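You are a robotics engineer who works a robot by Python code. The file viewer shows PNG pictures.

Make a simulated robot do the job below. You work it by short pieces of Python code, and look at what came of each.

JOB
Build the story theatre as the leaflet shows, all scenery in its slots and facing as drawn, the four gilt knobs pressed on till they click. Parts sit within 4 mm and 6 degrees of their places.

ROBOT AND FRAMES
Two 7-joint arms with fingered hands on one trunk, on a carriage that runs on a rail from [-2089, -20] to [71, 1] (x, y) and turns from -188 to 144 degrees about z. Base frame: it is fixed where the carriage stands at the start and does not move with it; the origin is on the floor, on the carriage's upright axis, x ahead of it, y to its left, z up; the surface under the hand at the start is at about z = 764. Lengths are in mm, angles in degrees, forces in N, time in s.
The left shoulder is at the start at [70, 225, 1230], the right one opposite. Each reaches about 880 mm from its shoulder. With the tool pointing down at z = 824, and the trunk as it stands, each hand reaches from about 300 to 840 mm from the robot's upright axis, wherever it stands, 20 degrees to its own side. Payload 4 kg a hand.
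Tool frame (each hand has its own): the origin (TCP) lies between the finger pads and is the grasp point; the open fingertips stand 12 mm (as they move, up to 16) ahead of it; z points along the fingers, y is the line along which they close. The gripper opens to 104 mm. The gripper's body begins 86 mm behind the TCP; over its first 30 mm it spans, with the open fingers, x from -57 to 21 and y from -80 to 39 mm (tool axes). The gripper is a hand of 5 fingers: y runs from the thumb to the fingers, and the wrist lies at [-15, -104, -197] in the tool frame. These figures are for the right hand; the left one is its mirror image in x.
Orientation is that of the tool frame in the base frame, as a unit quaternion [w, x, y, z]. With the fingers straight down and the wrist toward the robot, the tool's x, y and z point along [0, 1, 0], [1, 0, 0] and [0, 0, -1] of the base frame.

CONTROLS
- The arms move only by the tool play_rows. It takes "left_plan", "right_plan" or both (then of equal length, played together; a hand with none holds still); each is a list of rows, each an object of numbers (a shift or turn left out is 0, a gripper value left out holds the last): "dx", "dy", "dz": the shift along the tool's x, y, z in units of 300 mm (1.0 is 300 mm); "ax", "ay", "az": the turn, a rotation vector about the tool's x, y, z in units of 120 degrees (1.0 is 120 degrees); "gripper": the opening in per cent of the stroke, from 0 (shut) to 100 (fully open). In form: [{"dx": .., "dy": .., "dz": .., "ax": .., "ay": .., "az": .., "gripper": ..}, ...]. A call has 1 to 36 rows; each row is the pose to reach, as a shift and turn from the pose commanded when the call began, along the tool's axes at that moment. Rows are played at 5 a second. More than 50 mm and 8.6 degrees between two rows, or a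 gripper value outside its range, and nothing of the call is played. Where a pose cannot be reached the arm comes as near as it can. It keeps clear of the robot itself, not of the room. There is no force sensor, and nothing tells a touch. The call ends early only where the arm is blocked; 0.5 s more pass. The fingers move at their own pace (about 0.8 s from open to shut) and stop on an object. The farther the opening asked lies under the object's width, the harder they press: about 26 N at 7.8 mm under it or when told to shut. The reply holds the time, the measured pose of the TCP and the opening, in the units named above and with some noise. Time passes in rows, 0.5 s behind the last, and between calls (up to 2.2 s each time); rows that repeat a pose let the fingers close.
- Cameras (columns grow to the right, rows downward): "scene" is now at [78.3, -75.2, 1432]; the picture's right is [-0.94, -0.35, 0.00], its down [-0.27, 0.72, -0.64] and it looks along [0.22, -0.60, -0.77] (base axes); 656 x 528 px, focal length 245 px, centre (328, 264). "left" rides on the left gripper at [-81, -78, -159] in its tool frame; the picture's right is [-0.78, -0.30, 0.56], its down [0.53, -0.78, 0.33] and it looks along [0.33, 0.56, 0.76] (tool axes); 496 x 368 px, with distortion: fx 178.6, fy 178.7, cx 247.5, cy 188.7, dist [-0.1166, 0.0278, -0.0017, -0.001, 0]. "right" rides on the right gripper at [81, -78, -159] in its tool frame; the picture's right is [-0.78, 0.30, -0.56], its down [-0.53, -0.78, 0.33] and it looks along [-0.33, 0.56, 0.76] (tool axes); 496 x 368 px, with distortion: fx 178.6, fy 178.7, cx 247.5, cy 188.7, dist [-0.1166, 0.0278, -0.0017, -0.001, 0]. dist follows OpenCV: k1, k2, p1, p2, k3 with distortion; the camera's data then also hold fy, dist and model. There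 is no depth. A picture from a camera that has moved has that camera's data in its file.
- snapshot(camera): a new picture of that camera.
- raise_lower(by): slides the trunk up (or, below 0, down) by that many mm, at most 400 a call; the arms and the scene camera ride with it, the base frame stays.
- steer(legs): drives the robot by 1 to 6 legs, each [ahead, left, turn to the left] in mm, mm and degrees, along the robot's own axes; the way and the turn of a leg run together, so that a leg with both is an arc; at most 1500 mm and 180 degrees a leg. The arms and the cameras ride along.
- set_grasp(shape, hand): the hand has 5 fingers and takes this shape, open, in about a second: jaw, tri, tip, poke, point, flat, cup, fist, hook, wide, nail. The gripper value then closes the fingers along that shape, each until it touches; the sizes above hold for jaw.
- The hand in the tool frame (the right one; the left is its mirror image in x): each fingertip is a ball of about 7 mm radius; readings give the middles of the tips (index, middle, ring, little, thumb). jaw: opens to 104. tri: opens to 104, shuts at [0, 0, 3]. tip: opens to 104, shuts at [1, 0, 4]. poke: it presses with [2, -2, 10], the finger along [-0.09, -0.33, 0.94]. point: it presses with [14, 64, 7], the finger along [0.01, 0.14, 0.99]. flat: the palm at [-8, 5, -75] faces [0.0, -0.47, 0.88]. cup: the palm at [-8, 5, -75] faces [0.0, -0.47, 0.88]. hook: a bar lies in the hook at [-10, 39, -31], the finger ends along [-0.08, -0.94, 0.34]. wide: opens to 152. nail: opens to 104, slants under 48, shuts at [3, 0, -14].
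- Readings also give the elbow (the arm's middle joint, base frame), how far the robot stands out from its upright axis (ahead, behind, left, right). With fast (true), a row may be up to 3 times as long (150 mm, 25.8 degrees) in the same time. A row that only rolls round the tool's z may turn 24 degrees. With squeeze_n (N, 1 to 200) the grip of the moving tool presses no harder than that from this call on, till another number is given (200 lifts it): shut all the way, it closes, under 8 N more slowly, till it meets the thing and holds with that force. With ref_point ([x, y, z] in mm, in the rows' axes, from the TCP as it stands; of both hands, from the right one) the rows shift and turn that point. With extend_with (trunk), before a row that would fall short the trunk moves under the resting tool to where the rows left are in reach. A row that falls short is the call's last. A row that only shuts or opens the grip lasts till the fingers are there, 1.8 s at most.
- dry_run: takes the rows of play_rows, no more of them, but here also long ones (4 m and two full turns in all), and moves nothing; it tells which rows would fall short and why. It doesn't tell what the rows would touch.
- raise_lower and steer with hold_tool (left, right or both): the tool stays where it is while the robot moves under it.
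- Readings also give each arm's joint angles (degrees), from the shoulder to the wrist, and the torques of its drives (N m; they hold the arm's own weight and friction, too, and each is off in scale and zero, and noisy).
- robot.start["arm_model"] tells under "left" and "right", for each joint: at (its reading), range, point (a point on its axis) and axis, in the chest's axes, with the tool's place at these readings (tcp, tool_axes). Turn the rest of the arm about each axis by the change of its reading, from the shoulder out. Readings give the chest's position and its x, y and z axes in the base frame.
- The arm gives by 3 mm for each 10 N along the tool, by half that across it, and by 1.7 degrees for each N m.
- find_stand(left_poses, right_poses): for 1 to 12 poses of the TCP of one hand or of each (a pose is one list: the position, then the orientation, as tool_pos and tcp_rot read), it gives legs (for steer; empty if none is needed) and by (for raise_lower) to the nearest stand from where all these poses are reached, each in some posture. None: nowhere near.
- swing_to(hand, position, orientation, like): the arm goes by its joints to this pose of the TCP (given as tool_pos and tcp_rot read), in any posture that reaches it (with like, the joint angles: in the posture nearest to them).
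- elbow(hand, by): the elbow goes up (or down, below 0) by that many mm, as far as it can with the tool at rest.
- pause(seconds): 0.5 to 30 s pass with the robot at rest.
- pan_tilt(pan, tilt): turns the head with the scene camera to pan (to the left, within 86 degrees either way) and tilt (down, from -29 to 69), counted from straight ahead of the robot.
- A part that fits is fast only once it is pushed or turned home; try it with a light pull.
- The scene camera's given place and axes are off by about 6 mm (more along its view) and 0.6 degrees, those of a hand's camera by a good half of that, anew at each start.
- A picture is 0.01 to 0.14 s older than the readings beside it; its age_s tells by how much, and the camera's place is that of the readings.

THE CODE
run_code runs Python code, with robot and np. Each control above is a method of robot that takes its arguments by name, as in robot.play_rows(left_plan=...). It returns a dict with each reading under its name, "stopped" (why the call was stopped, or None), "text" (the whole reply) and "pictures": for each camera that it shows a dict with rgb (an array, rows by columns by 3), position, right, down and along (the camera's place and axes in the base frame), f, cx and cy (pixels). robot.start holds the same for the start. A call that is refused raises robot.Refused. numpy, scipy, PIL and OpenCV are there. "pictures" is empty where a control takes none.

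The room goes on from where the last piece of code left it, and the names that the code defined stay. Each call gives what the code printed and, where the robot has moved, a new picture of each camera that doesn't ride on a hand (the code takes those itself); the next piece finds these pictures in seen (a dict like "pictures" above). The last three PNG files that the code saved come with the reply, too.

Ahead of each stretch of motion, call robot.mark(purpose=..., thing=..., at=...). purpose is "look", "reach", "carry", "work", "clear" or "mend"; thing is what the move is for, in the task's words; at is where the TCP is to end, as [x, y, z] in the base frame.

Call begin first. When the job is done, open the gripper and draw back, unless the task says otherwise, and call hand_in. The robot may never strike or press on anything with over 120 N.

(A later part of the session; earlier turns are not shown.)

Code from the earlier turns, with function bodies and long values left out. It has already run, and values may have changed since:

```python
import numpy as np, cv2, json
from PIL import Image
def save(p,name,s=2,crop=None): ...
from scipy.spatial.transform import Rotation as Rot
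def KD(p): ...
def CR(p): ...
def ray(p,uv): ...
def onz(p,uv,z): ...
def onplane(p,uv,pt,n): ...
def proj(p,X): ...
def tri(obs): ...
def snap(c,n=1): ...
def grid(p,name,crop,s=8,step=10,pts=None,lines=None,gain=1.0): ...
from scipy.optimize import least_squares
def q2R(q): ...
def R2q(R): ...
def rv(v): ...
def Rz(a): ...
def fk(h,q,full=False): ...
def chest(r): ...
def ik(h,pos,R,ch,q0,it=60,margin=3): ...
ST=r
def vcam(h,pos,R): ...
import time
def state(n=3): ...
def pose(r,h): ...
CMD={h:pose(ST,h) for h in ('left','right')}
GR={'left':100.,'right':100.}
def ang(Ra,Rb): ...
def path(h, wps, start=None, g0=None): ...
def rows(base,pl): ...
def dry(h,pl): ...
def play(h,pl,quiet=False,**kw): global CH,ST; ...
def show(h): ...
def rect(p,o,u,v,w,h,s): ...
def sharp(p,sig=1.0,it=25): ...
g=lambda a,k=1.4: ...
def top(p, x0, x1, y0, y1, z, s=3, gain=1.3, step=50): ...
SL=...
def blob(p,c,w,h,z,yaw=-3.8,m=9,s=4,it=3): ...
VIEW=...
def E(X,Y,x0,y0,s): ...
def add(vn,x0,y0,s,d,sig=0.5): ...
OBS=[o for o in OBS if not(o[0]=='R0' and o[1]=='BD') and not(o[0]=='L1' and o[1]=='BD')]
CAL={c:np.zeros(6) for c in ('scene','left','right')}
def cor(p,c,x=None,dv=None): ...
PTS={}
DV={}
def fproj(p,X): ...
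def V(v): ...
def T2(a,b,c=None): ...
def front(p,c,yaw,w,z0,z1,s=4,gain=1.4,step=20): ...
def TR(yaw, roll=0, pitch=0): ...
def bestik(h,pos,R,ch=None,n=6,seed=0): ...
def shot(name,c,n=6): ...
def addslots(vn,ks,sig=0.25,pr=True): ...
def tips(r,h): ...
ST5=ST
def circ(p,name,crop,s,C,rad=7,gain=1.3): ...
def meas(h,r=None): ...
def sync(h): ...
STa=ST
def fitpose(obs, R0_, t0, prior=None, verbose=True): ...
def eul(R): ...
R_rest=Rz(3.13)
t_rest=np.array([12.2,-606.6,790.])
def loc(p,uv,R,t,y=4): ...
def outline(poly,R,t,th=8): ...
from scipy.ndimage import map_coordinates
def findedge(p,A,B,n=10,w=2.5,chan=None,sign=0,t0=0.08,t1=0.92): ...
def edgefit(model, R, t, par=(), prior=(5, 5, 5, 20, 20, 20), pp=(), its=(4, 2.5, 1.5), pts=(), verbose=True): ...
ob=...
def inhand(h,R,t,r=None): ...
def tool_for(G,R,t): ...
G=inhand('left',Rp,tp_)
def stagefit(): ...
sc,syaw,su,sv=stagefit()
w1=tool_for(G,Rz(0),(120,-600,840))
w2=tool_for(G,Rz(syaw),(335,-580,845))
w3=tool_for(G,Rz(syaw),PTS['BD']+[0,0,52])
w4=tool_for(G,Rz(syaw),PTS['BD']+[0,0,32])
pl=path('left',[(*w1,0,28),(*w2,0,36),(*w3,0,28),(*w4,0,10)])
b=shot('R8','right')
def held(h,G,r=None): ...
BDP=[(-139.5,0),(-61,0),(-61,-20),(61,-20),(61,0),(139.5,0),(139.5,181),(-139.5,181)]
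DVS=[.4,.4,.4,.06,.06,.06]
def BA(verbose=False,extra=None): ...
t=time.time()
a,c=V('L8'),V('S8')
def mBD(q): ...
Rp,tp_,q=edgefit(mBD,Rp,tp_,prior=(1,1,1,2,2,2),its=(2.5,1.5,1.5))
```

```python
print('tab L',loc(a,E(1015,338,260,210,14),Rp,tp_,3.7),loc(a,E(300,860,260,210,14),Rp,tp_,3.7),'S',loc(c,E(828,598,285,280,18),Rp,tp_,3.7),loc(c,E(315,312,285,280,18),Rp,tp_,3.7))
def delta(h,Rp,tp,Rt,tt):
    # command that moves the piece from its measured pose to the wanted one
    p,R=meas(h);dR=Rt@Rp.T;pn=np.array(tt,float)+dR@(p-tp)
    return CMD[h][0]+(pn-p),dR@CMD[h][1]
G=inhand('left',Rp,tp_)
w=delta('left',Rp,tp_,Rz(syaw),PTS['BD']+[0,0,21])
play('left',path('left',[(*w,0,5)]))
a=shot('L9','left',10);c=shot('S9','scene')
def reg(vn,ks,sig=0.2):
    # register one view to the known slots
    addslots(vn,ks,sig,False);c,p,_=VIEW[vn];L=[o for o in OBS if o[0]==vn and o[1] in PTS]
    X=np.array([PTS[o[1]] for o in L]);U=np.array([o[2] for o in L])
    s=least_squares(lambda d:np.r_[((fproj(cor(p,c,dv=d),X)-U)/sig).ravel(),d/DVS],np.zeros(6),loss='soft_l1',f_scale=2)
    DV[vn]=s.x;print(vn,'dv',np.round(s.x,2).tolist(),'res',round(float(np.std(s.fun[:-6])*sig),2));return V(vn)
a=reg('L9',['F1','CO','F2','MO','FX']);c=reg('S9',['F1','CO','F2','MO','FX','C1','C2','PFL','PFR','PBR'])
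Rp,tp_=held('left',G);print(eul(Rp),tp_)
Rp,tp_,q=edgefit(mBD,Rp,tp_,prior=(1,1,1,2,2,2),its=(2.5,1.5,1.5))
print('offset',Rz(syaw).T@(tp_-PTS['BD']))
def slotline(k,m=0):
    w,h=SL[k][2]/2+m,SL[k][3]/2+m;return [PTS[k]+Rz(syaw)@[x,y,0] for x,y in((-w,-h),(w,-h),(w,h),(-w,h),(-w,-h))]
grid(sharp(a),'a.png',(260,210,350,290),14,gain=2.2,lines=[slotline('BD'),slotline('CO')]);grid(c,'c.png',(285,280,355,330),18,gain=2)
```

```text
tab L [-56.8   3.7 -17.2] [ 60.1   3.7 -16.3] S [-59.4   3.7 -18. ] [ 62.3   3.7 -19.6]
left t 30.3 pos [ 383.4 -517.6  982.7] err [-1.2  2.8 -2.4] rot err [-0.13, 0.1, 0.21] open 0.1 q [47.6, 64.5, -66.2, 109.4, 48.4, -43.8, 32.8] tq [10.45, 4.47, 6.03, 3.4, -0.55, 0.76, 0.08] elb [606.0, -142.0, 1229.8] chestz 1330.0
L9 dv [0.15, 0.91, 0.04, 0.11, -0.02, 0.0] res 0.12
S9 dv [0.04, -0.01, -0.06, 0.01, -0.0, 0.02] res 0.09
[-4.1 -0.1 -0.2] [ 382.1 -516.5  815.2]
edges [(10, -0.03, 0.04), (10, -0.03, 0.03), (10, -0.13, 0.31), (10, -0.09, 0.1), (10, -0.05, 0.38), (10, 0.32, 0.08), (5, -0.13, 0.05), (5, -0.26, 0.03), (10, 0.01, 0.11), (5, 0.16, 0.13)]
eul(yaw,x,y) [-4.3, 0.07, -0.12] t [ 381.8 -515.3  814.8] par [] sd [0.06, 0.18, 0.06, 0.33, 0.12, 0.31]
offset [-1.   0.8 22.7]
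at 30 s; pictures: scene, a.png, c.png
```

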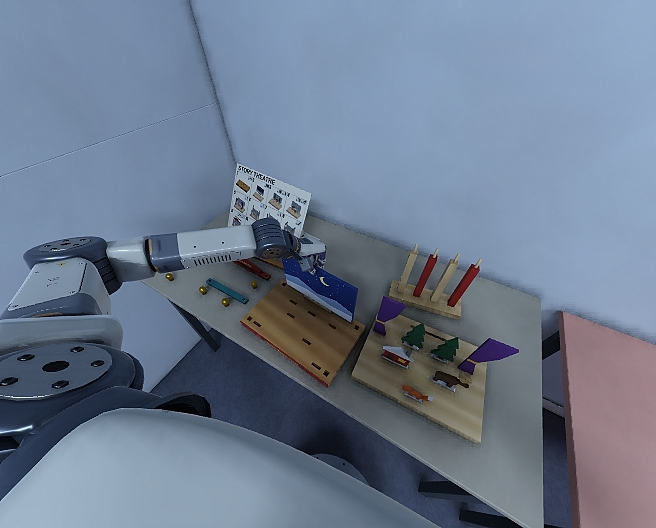

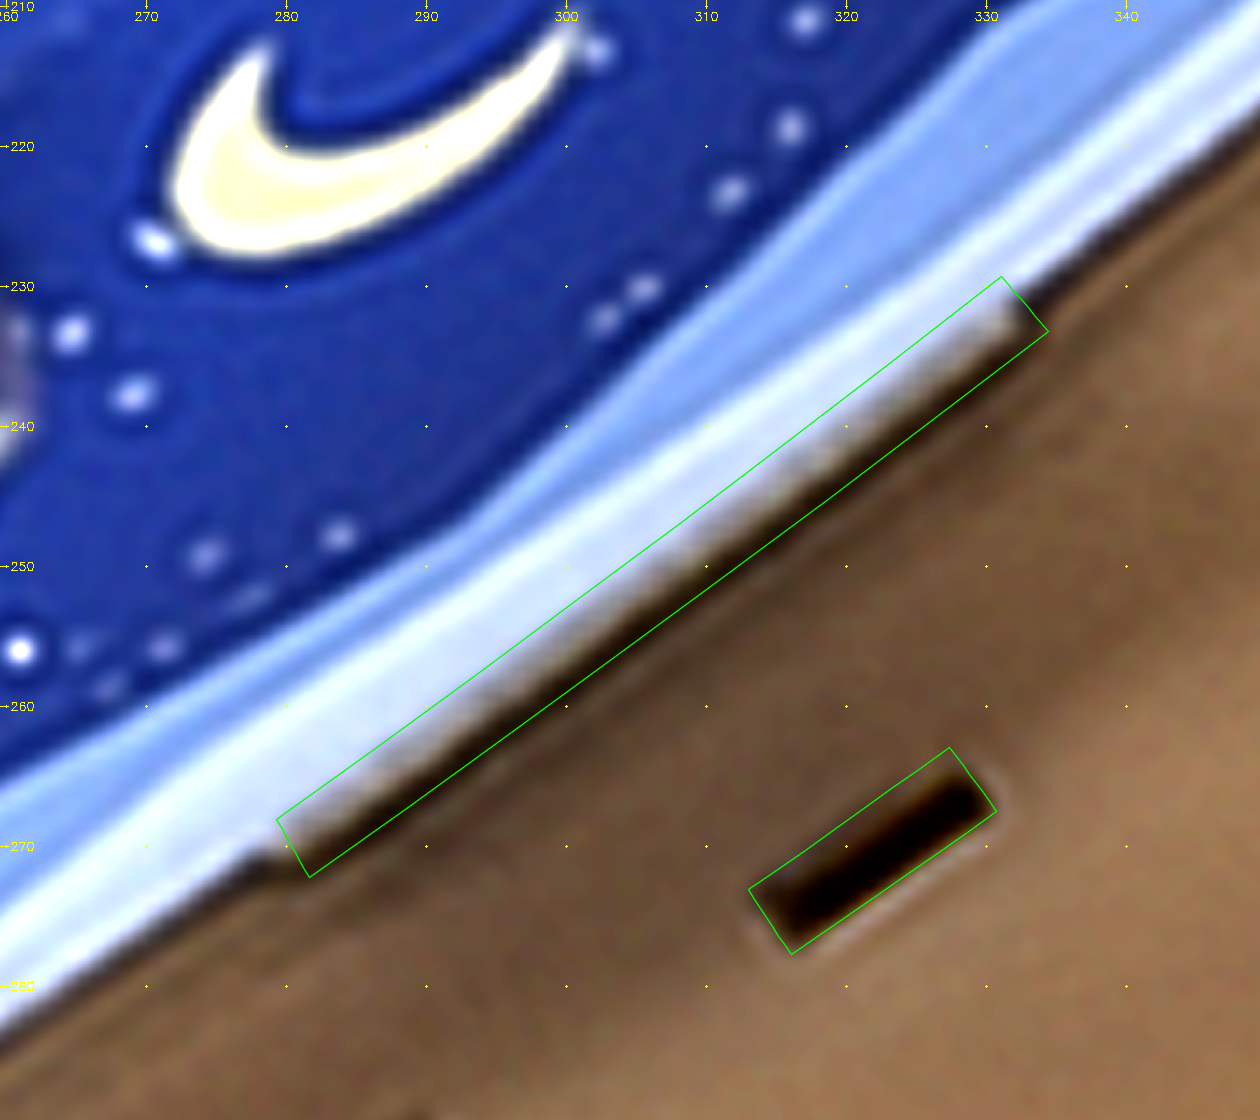

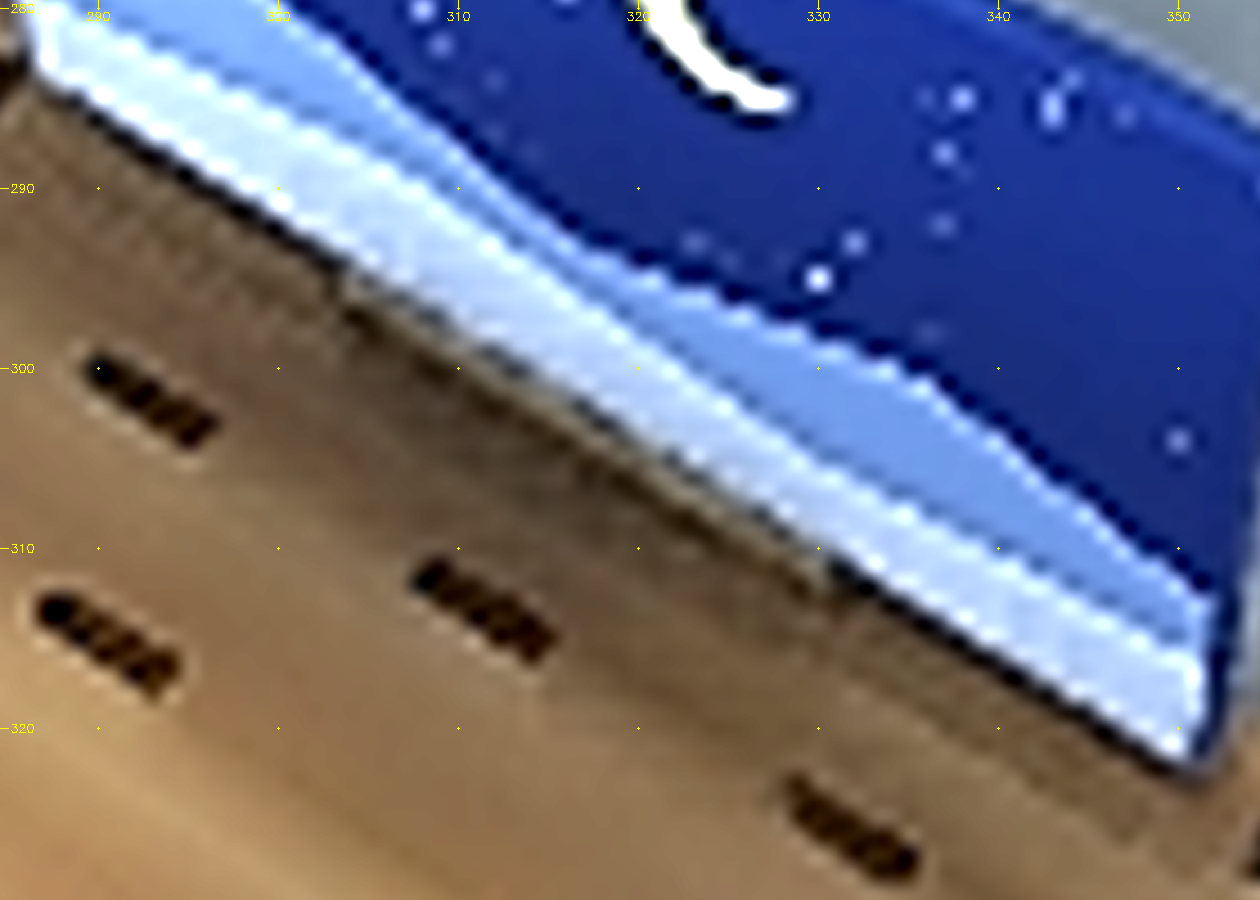

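```python
G=inhand('left',Rp,tp_)
w=delta('left',Rp,tp_,Rz(syaw),PTS['BD']+[-0.4,0.1,20]);w2=(w[0]+[0,0,-8],w[1])
play('left',path('left',[(*w,0,5),(*w2,0,3)]))
def checkBD(n):
    global a,c,Rp,tp_
    a=shot('L'+n,'left',8);c=shot('S'+n,'scene')
    a=reg('L'+n,['F1','CO','F2','MO','FX']);c=reg('S'+n,['F1','CO','F2','MO','FX','C1','C2','PFL','PFR','PBR'])
    Rp,tp_=held('left',G);print('if rigid',eul(Rp),Rz(syaw).T@(tp_-PTS['BD']))
    Rp,tp_,q=edgefit(mBD,Rp,tp_,prior=(1,1,1,2,2,2),its=(3,1.5,1.5))
    print('offset',Rz(syaw).T@(tp_-PTS['BD']))
    grid(sharp(a),'a.png',(230,170,390,300),8,gain=2)
checkBD('10')
```

```text
left t 31.5 pos [ 386.3 -516.8  972.3] err [ 0.7  4.2 -2. ] rot err [0.06, -0.02, 0.2] open 0.1 q [46.3, 64.1, -66.4, 108.2, 47.1, -42.5, 33.4] tq [10.38, 4.26, 5.87, 3.14, -0.67, 0.8, -0.02] elb [604.3, -143.3, 1223.9] chestz 1330.0
L10 dv [-0.25, -0.14, 0.22, -0.02, 0.03, -0.03] res 0.17
S10 dv [0.03, -0.01, -0.05, 0.01, 0.0, 0.02] res 0.07
if rigid [-3.8  0.2 -0.1] [ 1.6  2.1 12.4]
edges [(10, -0.01, 0.04), (10, -0.01, 0.03), (10, -0.04, 0.31), (10, -0.03, 0.09), (10, -0.09, 0.49), (10, 0.13, 0.08), (5, -0.04, 0.03), (5, -0.13, 0.05), (10, -0.05, 0.14), (5, 0.25, 0.13)]
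eul(yaw,x,y) [-3.9, 0.13, 0.44] t [ 383.  -515.1  802.4] par [] sd [0.06, 0.2, 0.07, 0.37, 0.12, 0.3]
offset [ 0.2  1.  10.4]
at 32 s; pictures: scene, a.png
```

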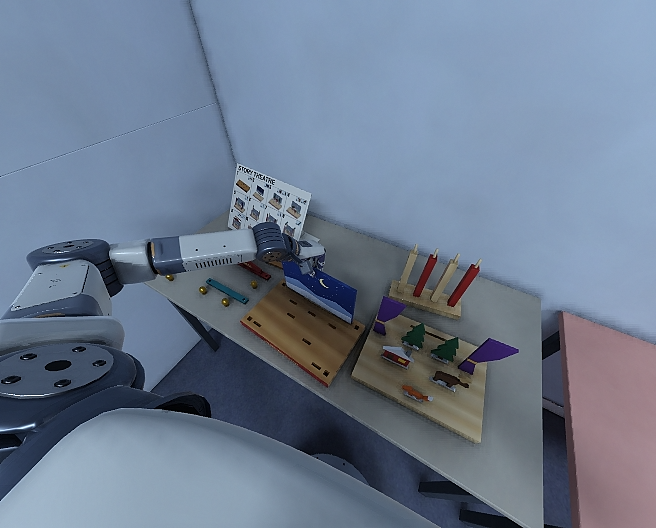

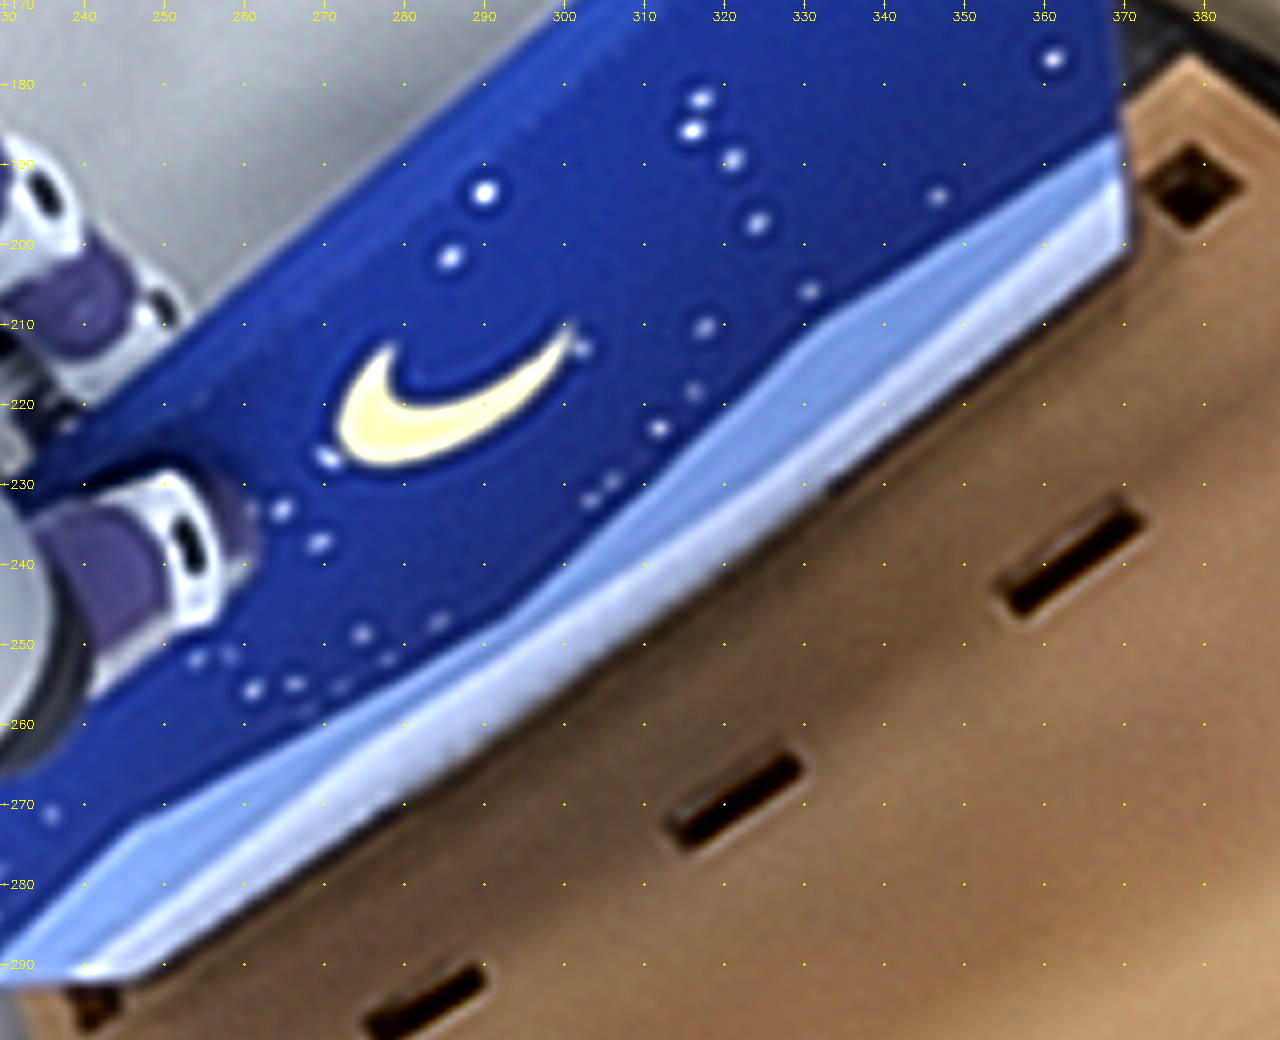

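```python
G=inhand('left',Rp,tp_)
p,R=CMD['left']
play('left',path('left',[(p+[-0.7,-1.0,-11.5],R,0,4)]))
checkBD('11')
```

```text
left t 32.5 pos [ 384.4 -517.9  964.5] err [-0.5  4.1  1.7] rot err [-0.2, -0.22, 0.33] open 0.1 q [45.6, 63.4, -66.4, 107.3, 46.0, -41.9, 33.8] tq [7.79, 3.84, 3.82, 3.24, -0.14, 0.47, 0.03] elb [604.0, -142.7, 1220.6] chestz 1329.6
L11 dv [-0.05, 0.16, -0.05, 0.03, 0.01, -0.01] res 0.2
S11 dv [-0.01, 0.01, -0.05, 0.01, 0.01, 0.02] res 0.09
if rigid [-3.7 -0.1  0.3] [-1.3 -0.9  2.6]
edges [(10, -0.01, 0.04), (10, -0.03, 0.05), (10, -0.05, 0.31), (10, -0.07, 0.08), (10, -0.01, 0.48), (10, 0.13, 0.06), (5, -0.09, 0.04), (5, -0.2, 0.04), (10, -0.04, 0.11), (5, 0.19, 0.11)]
eul(yaw,x,y) [-4.26, 0.39, 0.37] t [ 382.3 -515.1  796.1] par [] sd [0.06, 0.18, 0.07, 0.34, 0.12, 0.29]
offset [-0.6  1.   4.1]
at 33 s; pictures: scene, a.png
```

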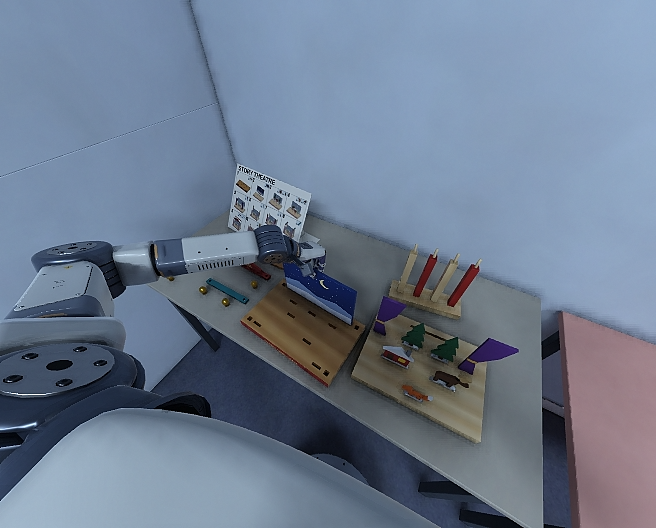

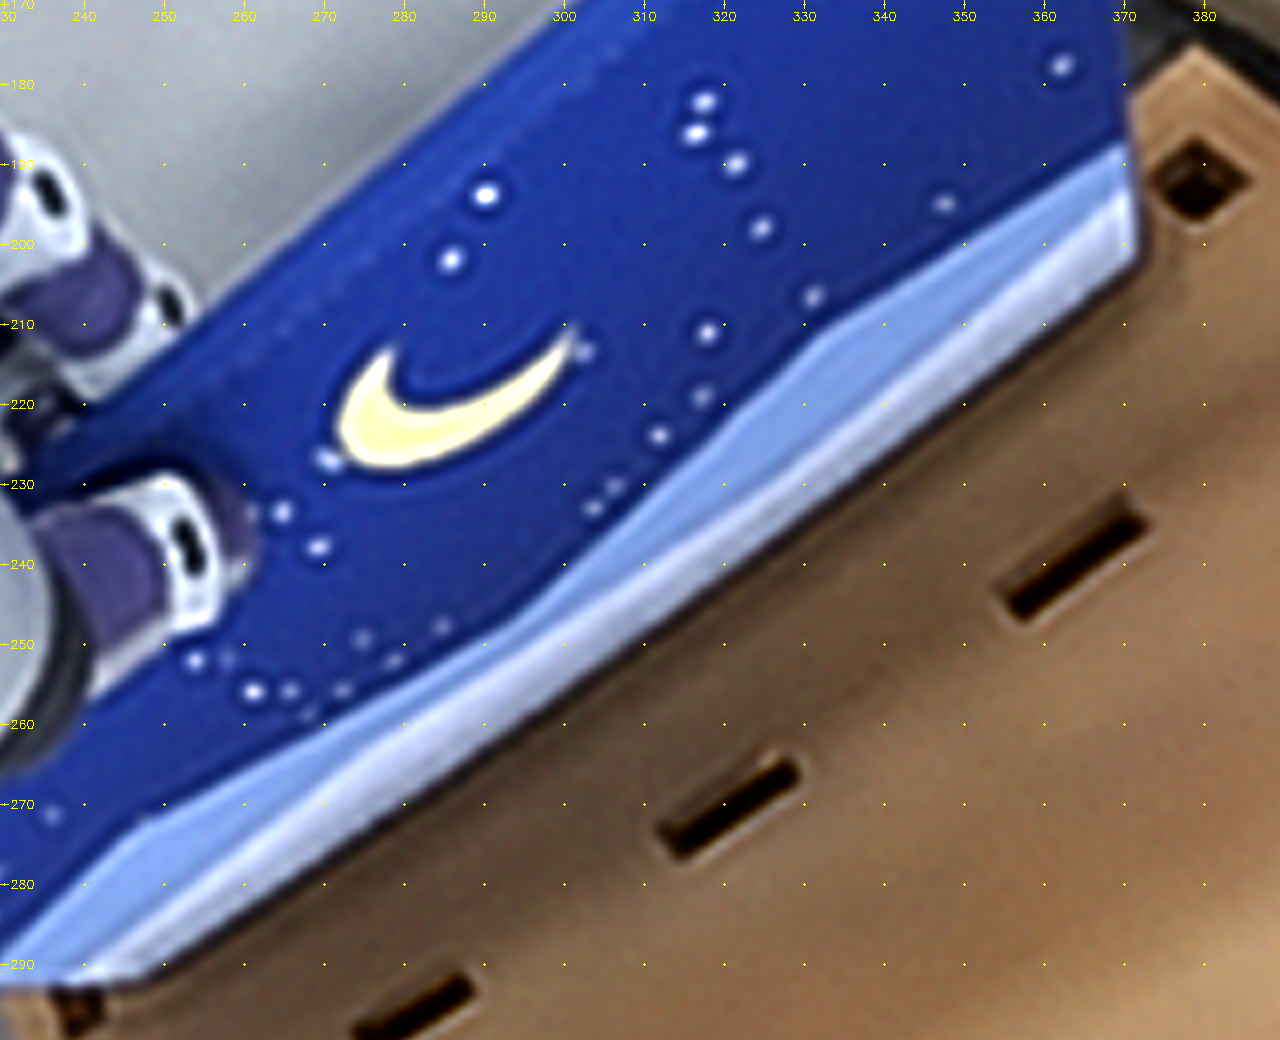

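```python
p,R=meas('left',STa);l7,r7=V('L7'),V('R7')
tl=lambda X:R.T@(X-p)
for n,ul,ur in [('PIP',(432,321),(700,318)),('thumbIP',(520,540),(584,402))]:
    X,e=tri([(l7,E(*ul,150,130,5)),(r7,E(*ur,40,0,7))]);print(n,tl(X),e)
p6,R6=np.array([14.5,-604.7,959.8]),TR(3.1);l6,r6=V('L6'),V('R6')
for n,ul,ur in [('PIP',(434,322),(674,462)),('DIP',(507,398),(645,531)),('thumbIP',(520,555),(555,544))]:
    X,e=tri([(l6,E(*ul,150,130,5)),(r6,E(*ur,40,0,7))]);print(n,R6.T@(X-p6),e)
p5,R5=meas('left',ST5)
for n,ul,ur in [('PIP',(146,352),(1042,234)),('DIP',(217,416),(1012,314)),('thumbIP',(299,788),(785,353))]:
    X,e=tri([(V('L5'),E(*ul,200,105,5)),(V('R5'),E(*ur,0,0,7))]);print(n,'at 47mm',R5.T@(X-p5),e)
def side(pic,p,R,x,s=5):
    im=np.ascontiguousarray(g(rect(pic,p+R@[x,-90,30],R[:,1],-R[:,2],170,170,s),1.5))
    for y in range(-80,81,10):
        cv2.putText(im,str(y),(int((y+90)*s)-8,10),0,0.35,(0,255,255),1)
        for z in range(-130,30,10): cv2.circle(im,(int((y+90)*s),int((z+140)*s)),1,(0,255,255),-1)
    for z in range(-130,30,10): cv2.putText(im,str(z),(0,int((z+140)*s)+4),0,0.35,(0,255,255),1)
    return im
Image.fromarray(np.hstack([side(sharp(l7),p,R,-12,4),side(r7,p,R,-12,4)])).save('a.png')
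Image.fromarray(np.hstack([side(sharp(V('L5')),p5,R5,-12,4),side(V('R5'),p5,R5,-12,4)])).save('b.png')
```

```text
PIP [-17.   17.7 -34.6] [0.8, 0.8]
thumbIP [-10.5 -19.3 -16.2] [0.2, 0.2]
PIP [-19.1  18.5 -34.4] [0.8, 0.8]
DIP [-15.5  12.2  -7.9] [0.3, 0.3]
thumbIP [ -9.6 -20.  -13.2] [0.4, 0.4]
PIP at 47mm [-17.2  40.7 -36.1] [0.0, 0.0]
DIP at 47mm [-14.4  37.3 -10.3] [0.3, 0.3]
thumbIP at 47mm [ -8.2 -40.9 -16.9] [0.3, 0.3]
at 33 s; pictures: a.png, b.png
```

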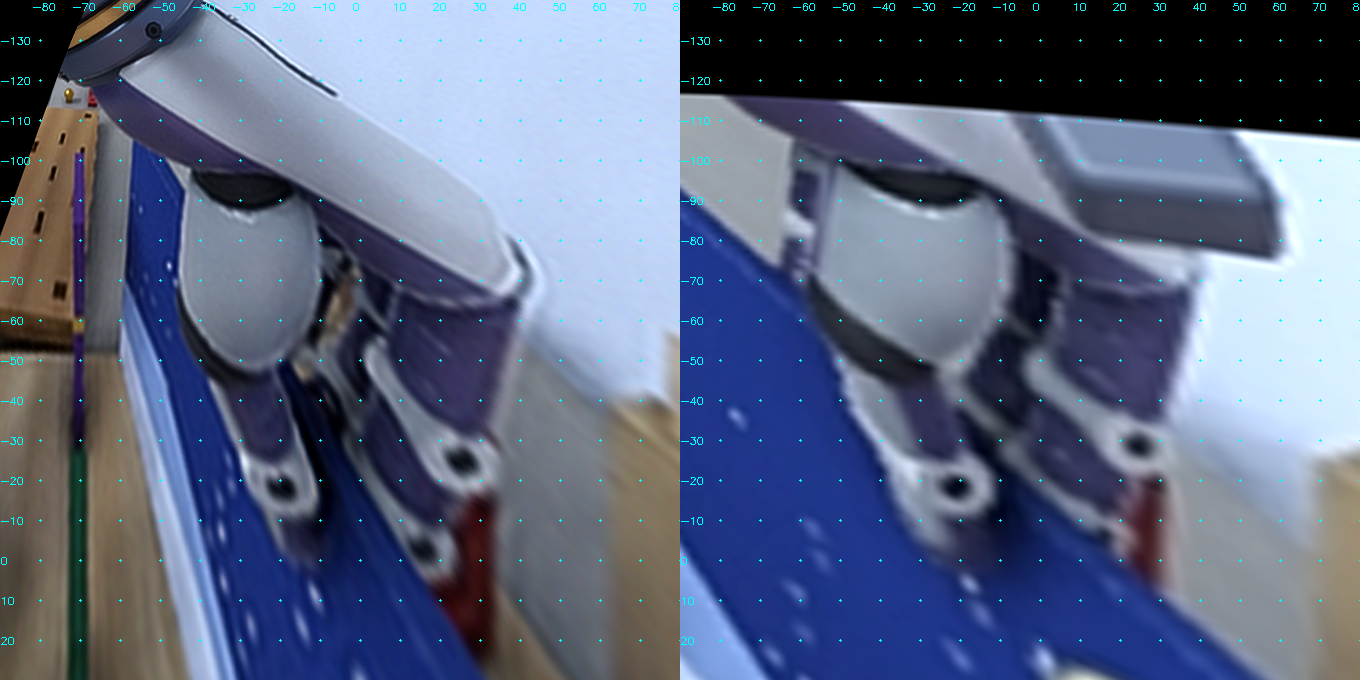

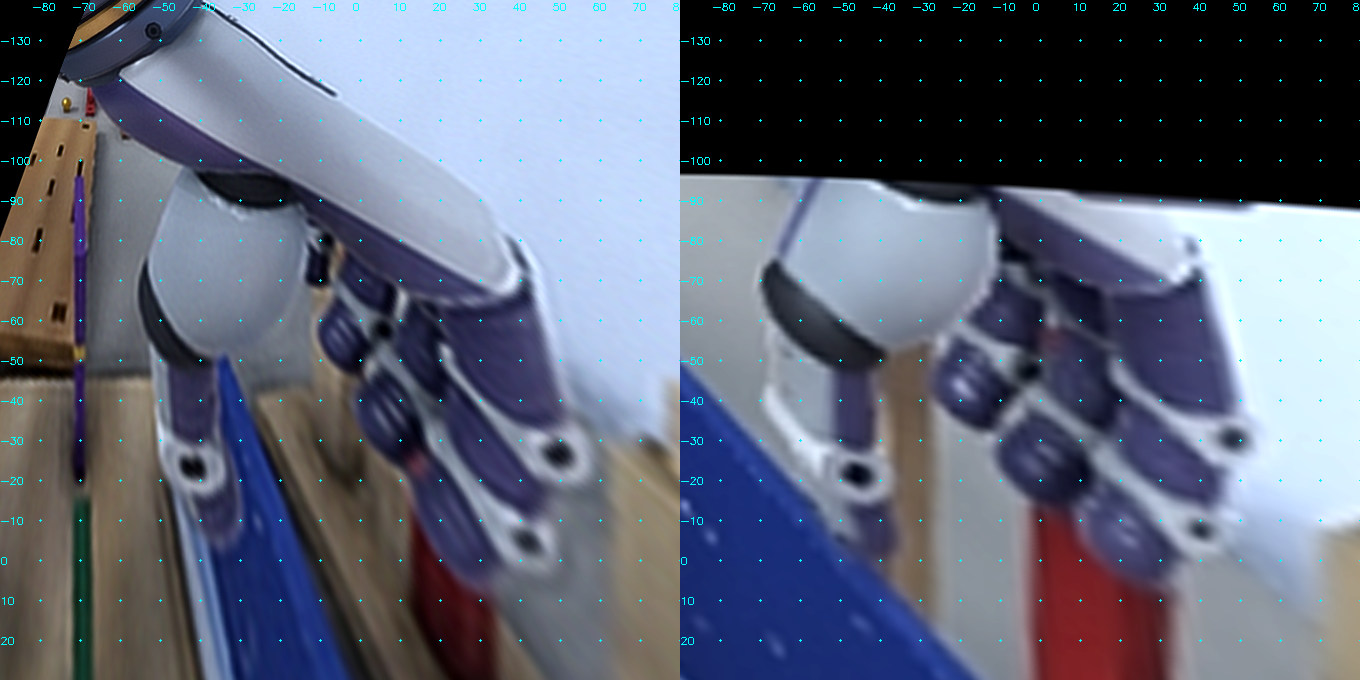

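```python
robot.mark(purpose="clear",thing="backdrop",at=[360,-515,1025])
p,R=CMD['left']
play('left',path('left',[(p+[0,0,2],R,28),(p+[0,0,3],R,28),(p+[0,0,35],R,35,20),(p+[-50,-5,70],TR(0,0,3),50,30)]))
def grasp(shape,h):
    global ST
    ST=robot.set_grasp(shape=shape,hand=h);GR[h]=100.;print(ST[h+'_fingertips'],ST[h+'_opening'])
grasp('tri','left')
a=shot('L12','left',8);c=shot('S12','scene')
a=reg('L12',['F1','CO','F2','MO','FX']);c=reg('S12',['F1','CO','F2','MO','FX','C1','C2','PFL','PFR','PBR'])
Rp,tp_,q=edgefit(mBD,Rp,tp_,prior=(1,1,1,2,2,4),its=(3,1.5,1.5))
print('offset',Rz(syaw).T@(tp_-PTS['BD']))
save(sharp(a),'a.png',2.5)
```

```text
left t 34.7 pos [ 336.1 -522.3 1031.4] err [ 1.2  4.7 -1.4] rot err [-0.21, 0.12, 0.23] open 51.4 q [52.3, 56.0, -64.0, 117.0, 37.0, -68.4, 55.8] tq [11.19, 2.39, 5.05, 2.86, -0.87, 0.38, -0.01] elb [584.2, -186.6, 1211.3] chestz 1328.6
[[-8.9, 57.1, 2.9], [8.1, 59.0, 4.8], [24.4, -8.1, -51.3], [36.2, -9.5, -56.0], [0.0, -59.4, 1.5]] 96.8
L12 dv [0.12, 0.11, 0.19, 0.01, -0.05, 0.02] res 2.03
S12 dv [0.01, -0.01, -0.06, 0.01, 0.01, 0.01] res 0.07
edges [(10, 0.01, 0.04), (3, -1.05, 0.5), (10, -0.02, 0.18), (10, -0.07, 0.1), (6, 0.28, 0.21), (10, 0.15, 0.07), (5, 0.13, 0.04), (5, -0.16, 0.03), (10, 0.08, 0.12), (5, -0.04, 0.09)]
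eul(yaw,x,y) [-3.71, 0.51, -0.0] t [ 383.2 -515.2  795.4] par [] sd [0.07, 0.18, 0.08, 0.4, 0.19, 0.68]
offset [0.4 1.  3.4]
at 36 s; pictures: scene, a.png
```

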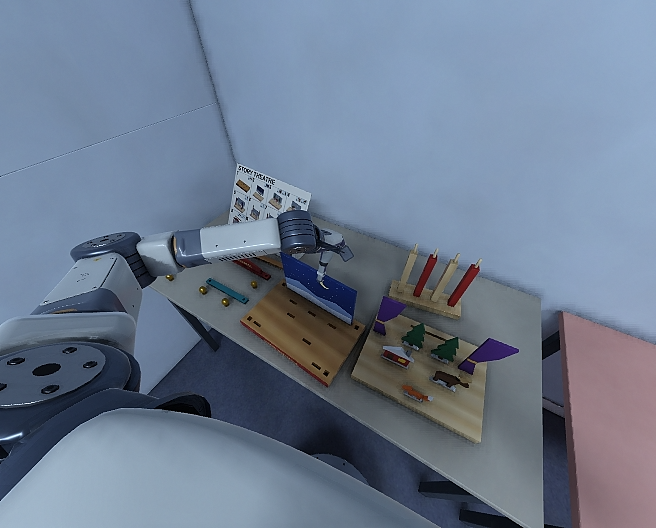

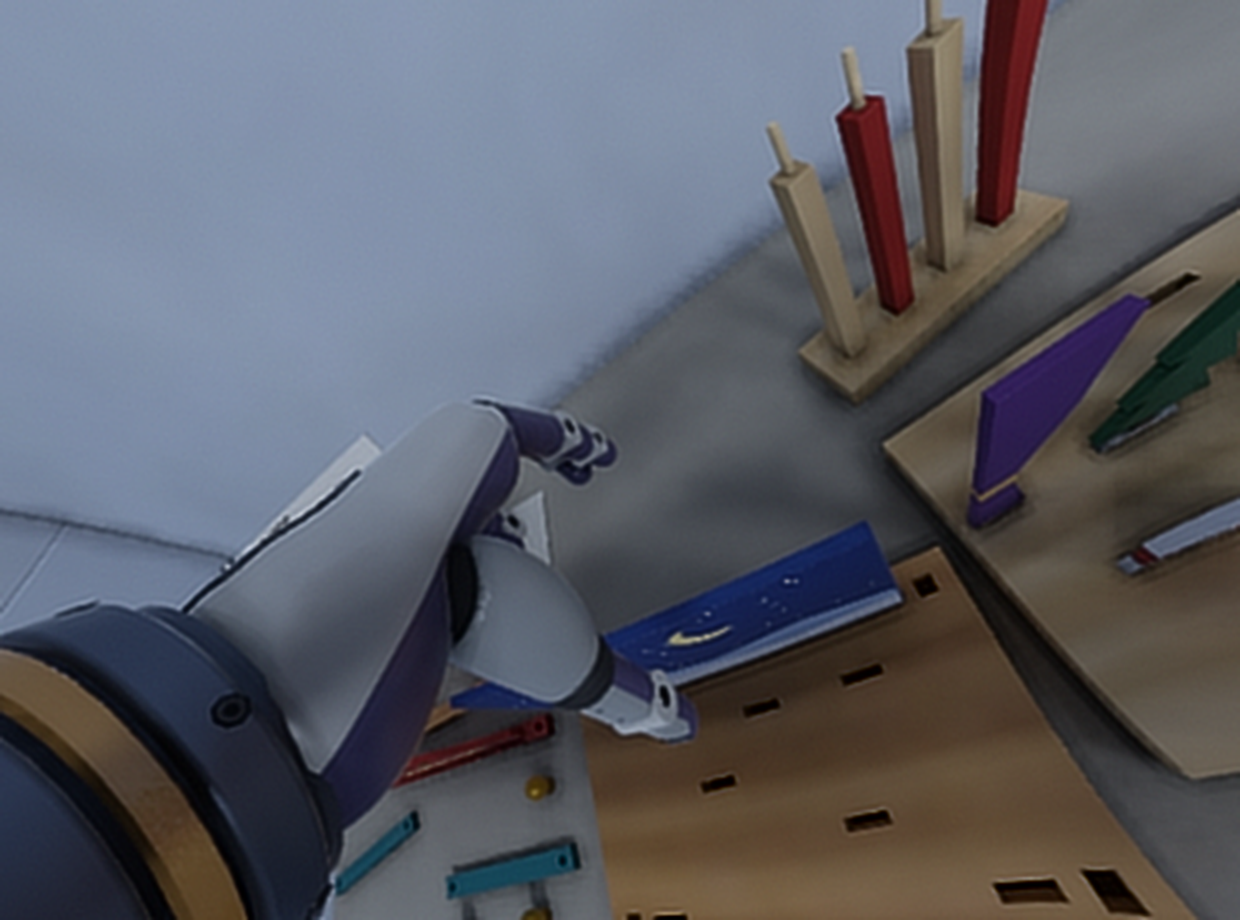

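```python
OBS=[o for o in OBS if o[0]!='L12' or o[1]!='F1'];a=reg('L12',[])
r1,s3,l5,l1=V('R1'),V('S3'),V('L5'),V('L1')
ryaw=3.13;rc=np.array([12.2,-606.6,792.]);RK=Rz(ryaw)
rl=lambda X:RK.T@(X-rc)
for uv in [(380,955),(595,880),(660,847),(830,776)]: print('row2',rl(onz(l5,E(*uv,200,105,5),830)))
print(rl(PTS['c2TRb']),rl(PTS['c2TLb']),rl(PTS['f1']),rl(PTS['f2']),rl(PTS['RFL']),rl(PTS['RFR']),rl(PTS['RBR']),rl(PTS['RBL']))
print('window',rl(T2((340,752),(338,786))[0]),'fox tail',rl(T2((512,979),(417,1035),(1085,1146))[0]))
def frontr(p,cx,y,w,z0,z1,s=6,gain=1.5,step=10):
    o=rc+RK@[cx+w/2,y,z0];im=np.ascontiguousarray(g(rect(p,o,-RK[:,0],np.array([0,0,1.]),w,z1-z0,s),gain))
    for x in range(-(-int(cx-w/2)//step)*step,int(cx+w/2),step):
        X=int((cx+w/2-x)*s)
        if x%20==0: cv2.putText(im,str(x),(X-8,10),0,0.35,(0,255,255),1)
        for z in range(-(-z0//step)*step,z1,step): cv2.circle(im,(X,int((z1-z)*s)),1,(0,255,255),-1)
    for z in range(-(-z0//step)*step,z1,step): cv2.putText(im,str(z),(0,int((z1-z)*s)+4),0,0.35,(0,255,255),1)
    return im
Image.fromarray(np.vstack([frontr(p,0,145.5,280,-10,110,5) for p in (r1,s3)])).save('a.png')
Image.fromarray(np.hstack([frontr(p,0,216,140,-10,80,5) for p in (r1,s3)])).save('b.png')
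Image.fromarray(np.hstack([frontr(p,0,73,180,-10,160,4) for p in (r1,s3)])).save('c.png')
```

```text
L12 dv [0.13, 0.09, 0.03, 0.01, -0.03, -0.0] res 0.07
row2 [98.1 65.5 38. ]
row2 [ 8.2 69.1 38. ]
row2 [-17.5  67.5  38. ]
row2 [-77.6  69.   38. ]
[-162.3   64.4  186.8] [-99.1  64.8 189.9] [ 44.4  67.8 139.6] [-45.2  66.6 139.3] [173.1 234.3  -5. ] [-175.6  233.7   -1. ] [-175.   -25.6   -0.7] [175.  -23.9  -4.7]
window [ 58.1 143.2  34.9] fox tail [-34.2 208.7  44.2]
at 36 s; pictures: a.png, b.png, c.png
```

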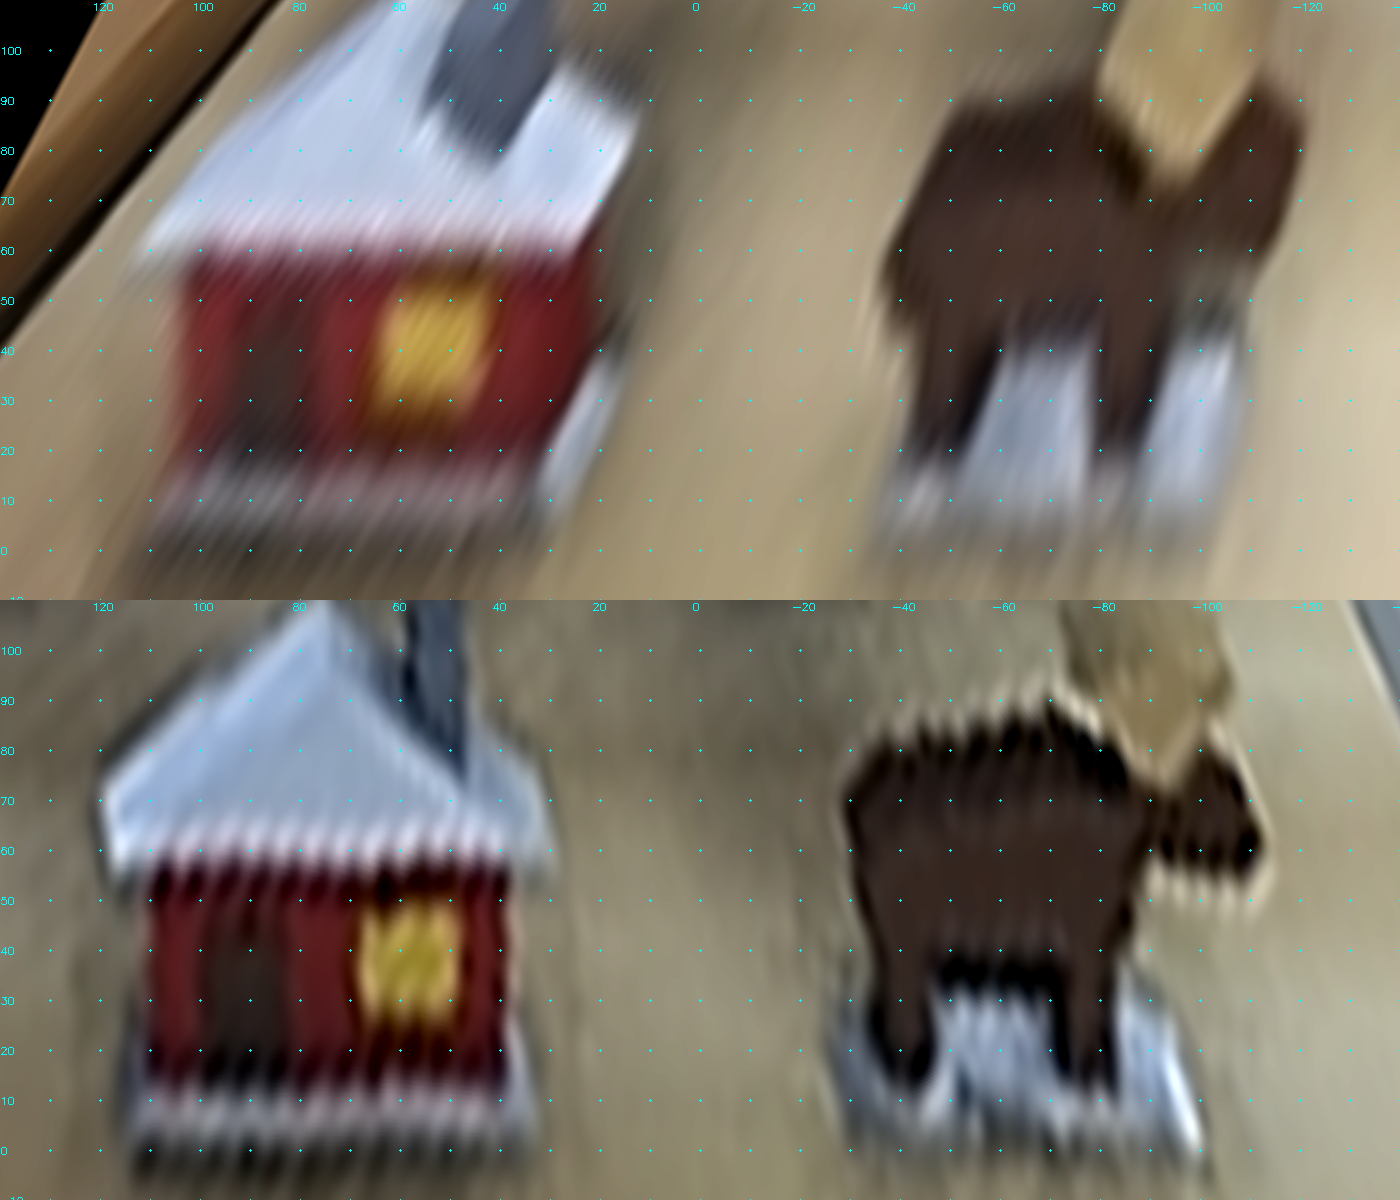

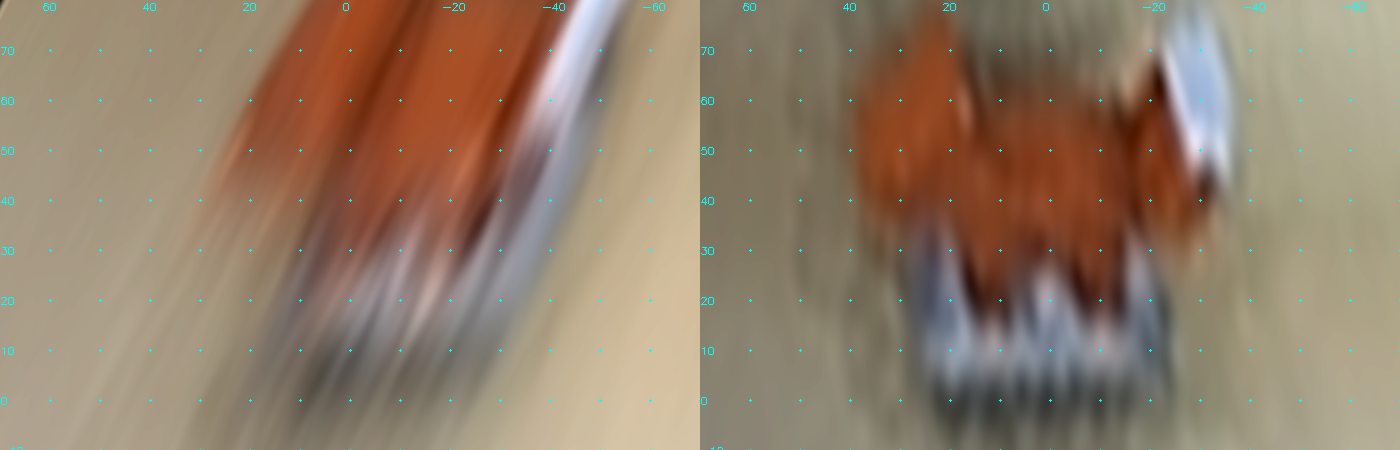

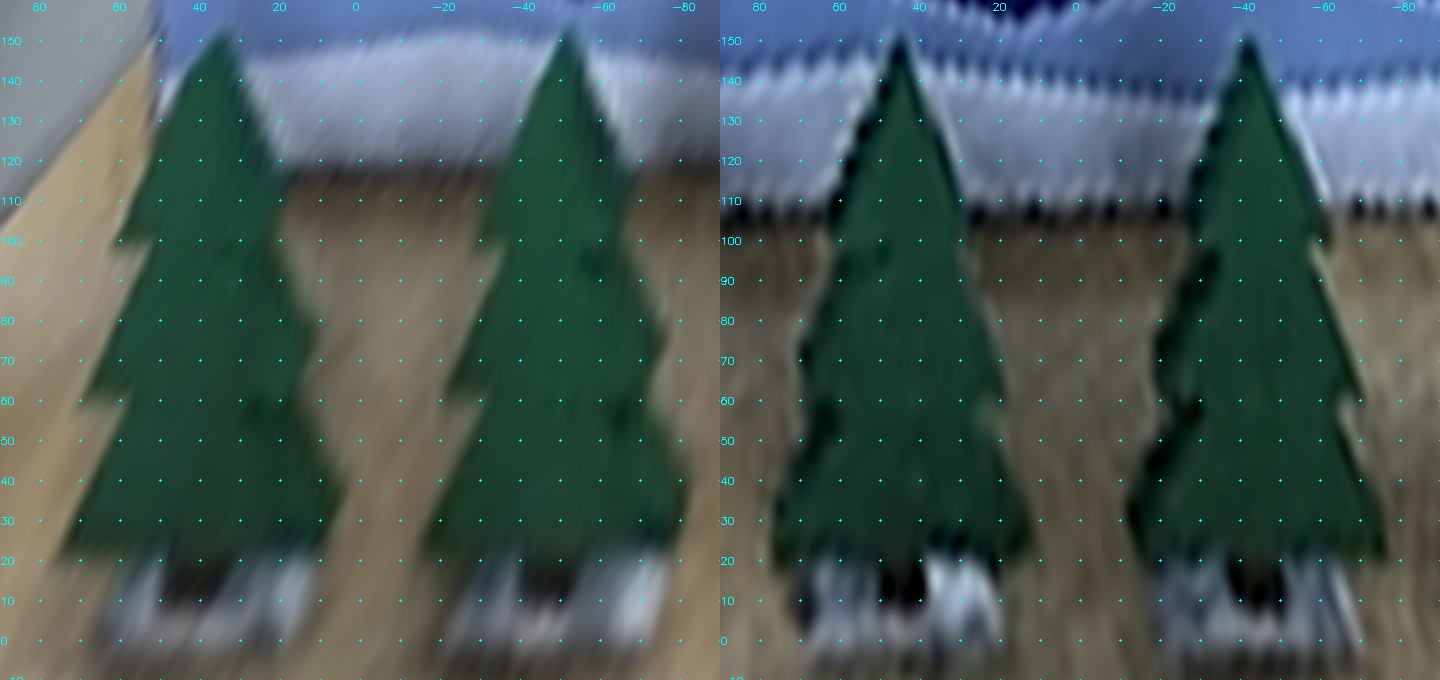

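```python
def soft(h,k=0.7):
    p,R=meas(h);p0,R0_=CMD[h];CMD[h]=(p0+k*(p-p0),R0_@Rot.from_rotvec(k*Rot.from_matrix(R0_.T@R).as_rotvec()).as_matrix())
def goto(h,pos,R):
    # command that brings the measured tool pose to (pos,R)
    p,Rm=meas(h);return CMD[h][0]+(np.array(pos,float)-p),R@Rm.T@CMD[h][1]
soft('left')
RL=lambda x,y,z:rc+RK@np.array([x,y,z],float)
gp=RL(74,139,73.5);gR=TR(ryaw,0,3)
robot.mark(purpose="reach",thing="cottage",at=gp.tolist())
pl=path('left',[((230,-455,1015),gR,40),(gp+[15,3,80],None,32),(gp+[0,0,40],None,32,20)])
print(dry('left',pl));play('left',pl);print(ST['left_fingertips'])
a=shot('L13','left');b=shot('R13','right')
COP=[(-40,-3),(40,-3),(40,8),(36,8),(36,56),(44,56),(0,92),(-44,56),(-36,56),(-36,8),(-40,8)]
grid(sharp(a),'a.png',(200,150,420,368),6,gain=1.4,lines=outline(COP,RK,RL(74,139,0))[:1]);grid(b,'b.png',(0,40,140,190),8,gain=1.3,lines=outline(COP,RK,RL(74,139,0))[:1])
```

```text
every row is in reach
left fingertips at the last pose, as now bent (base frame): [[72.0, -522.0, 904.0], [89.0, -522.0, 903.0], [102.0, -452.0, 959.0], [113.0, -449.0, 964.0], [74.0, -403.0, 899.0]]
left t 38.9 pos [  78.  -463.6  905.4] err [-0.5  0.2 -0.1] rot err [0.25, 0.09, 0.19] open 32.7 q [42.2, 16.6, -81.2, 104.8, 5.1, -87.2, 79.7] tq [11.06, -1.43, 3.71, 5.28, -1.03, 0.14, 0.0] elb [393.3, -262.7, 1082.8] chestz 1329.1
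[[-9.5, 23.6, 3.6], [8.6, 22.6, 3.8], [24.9, -6.4, -55.8], [36.2, -8.3, -62.8], [-0.2, -23.9, 3.1]]
at 39 s; pictures: scene, a.png, b.png
```

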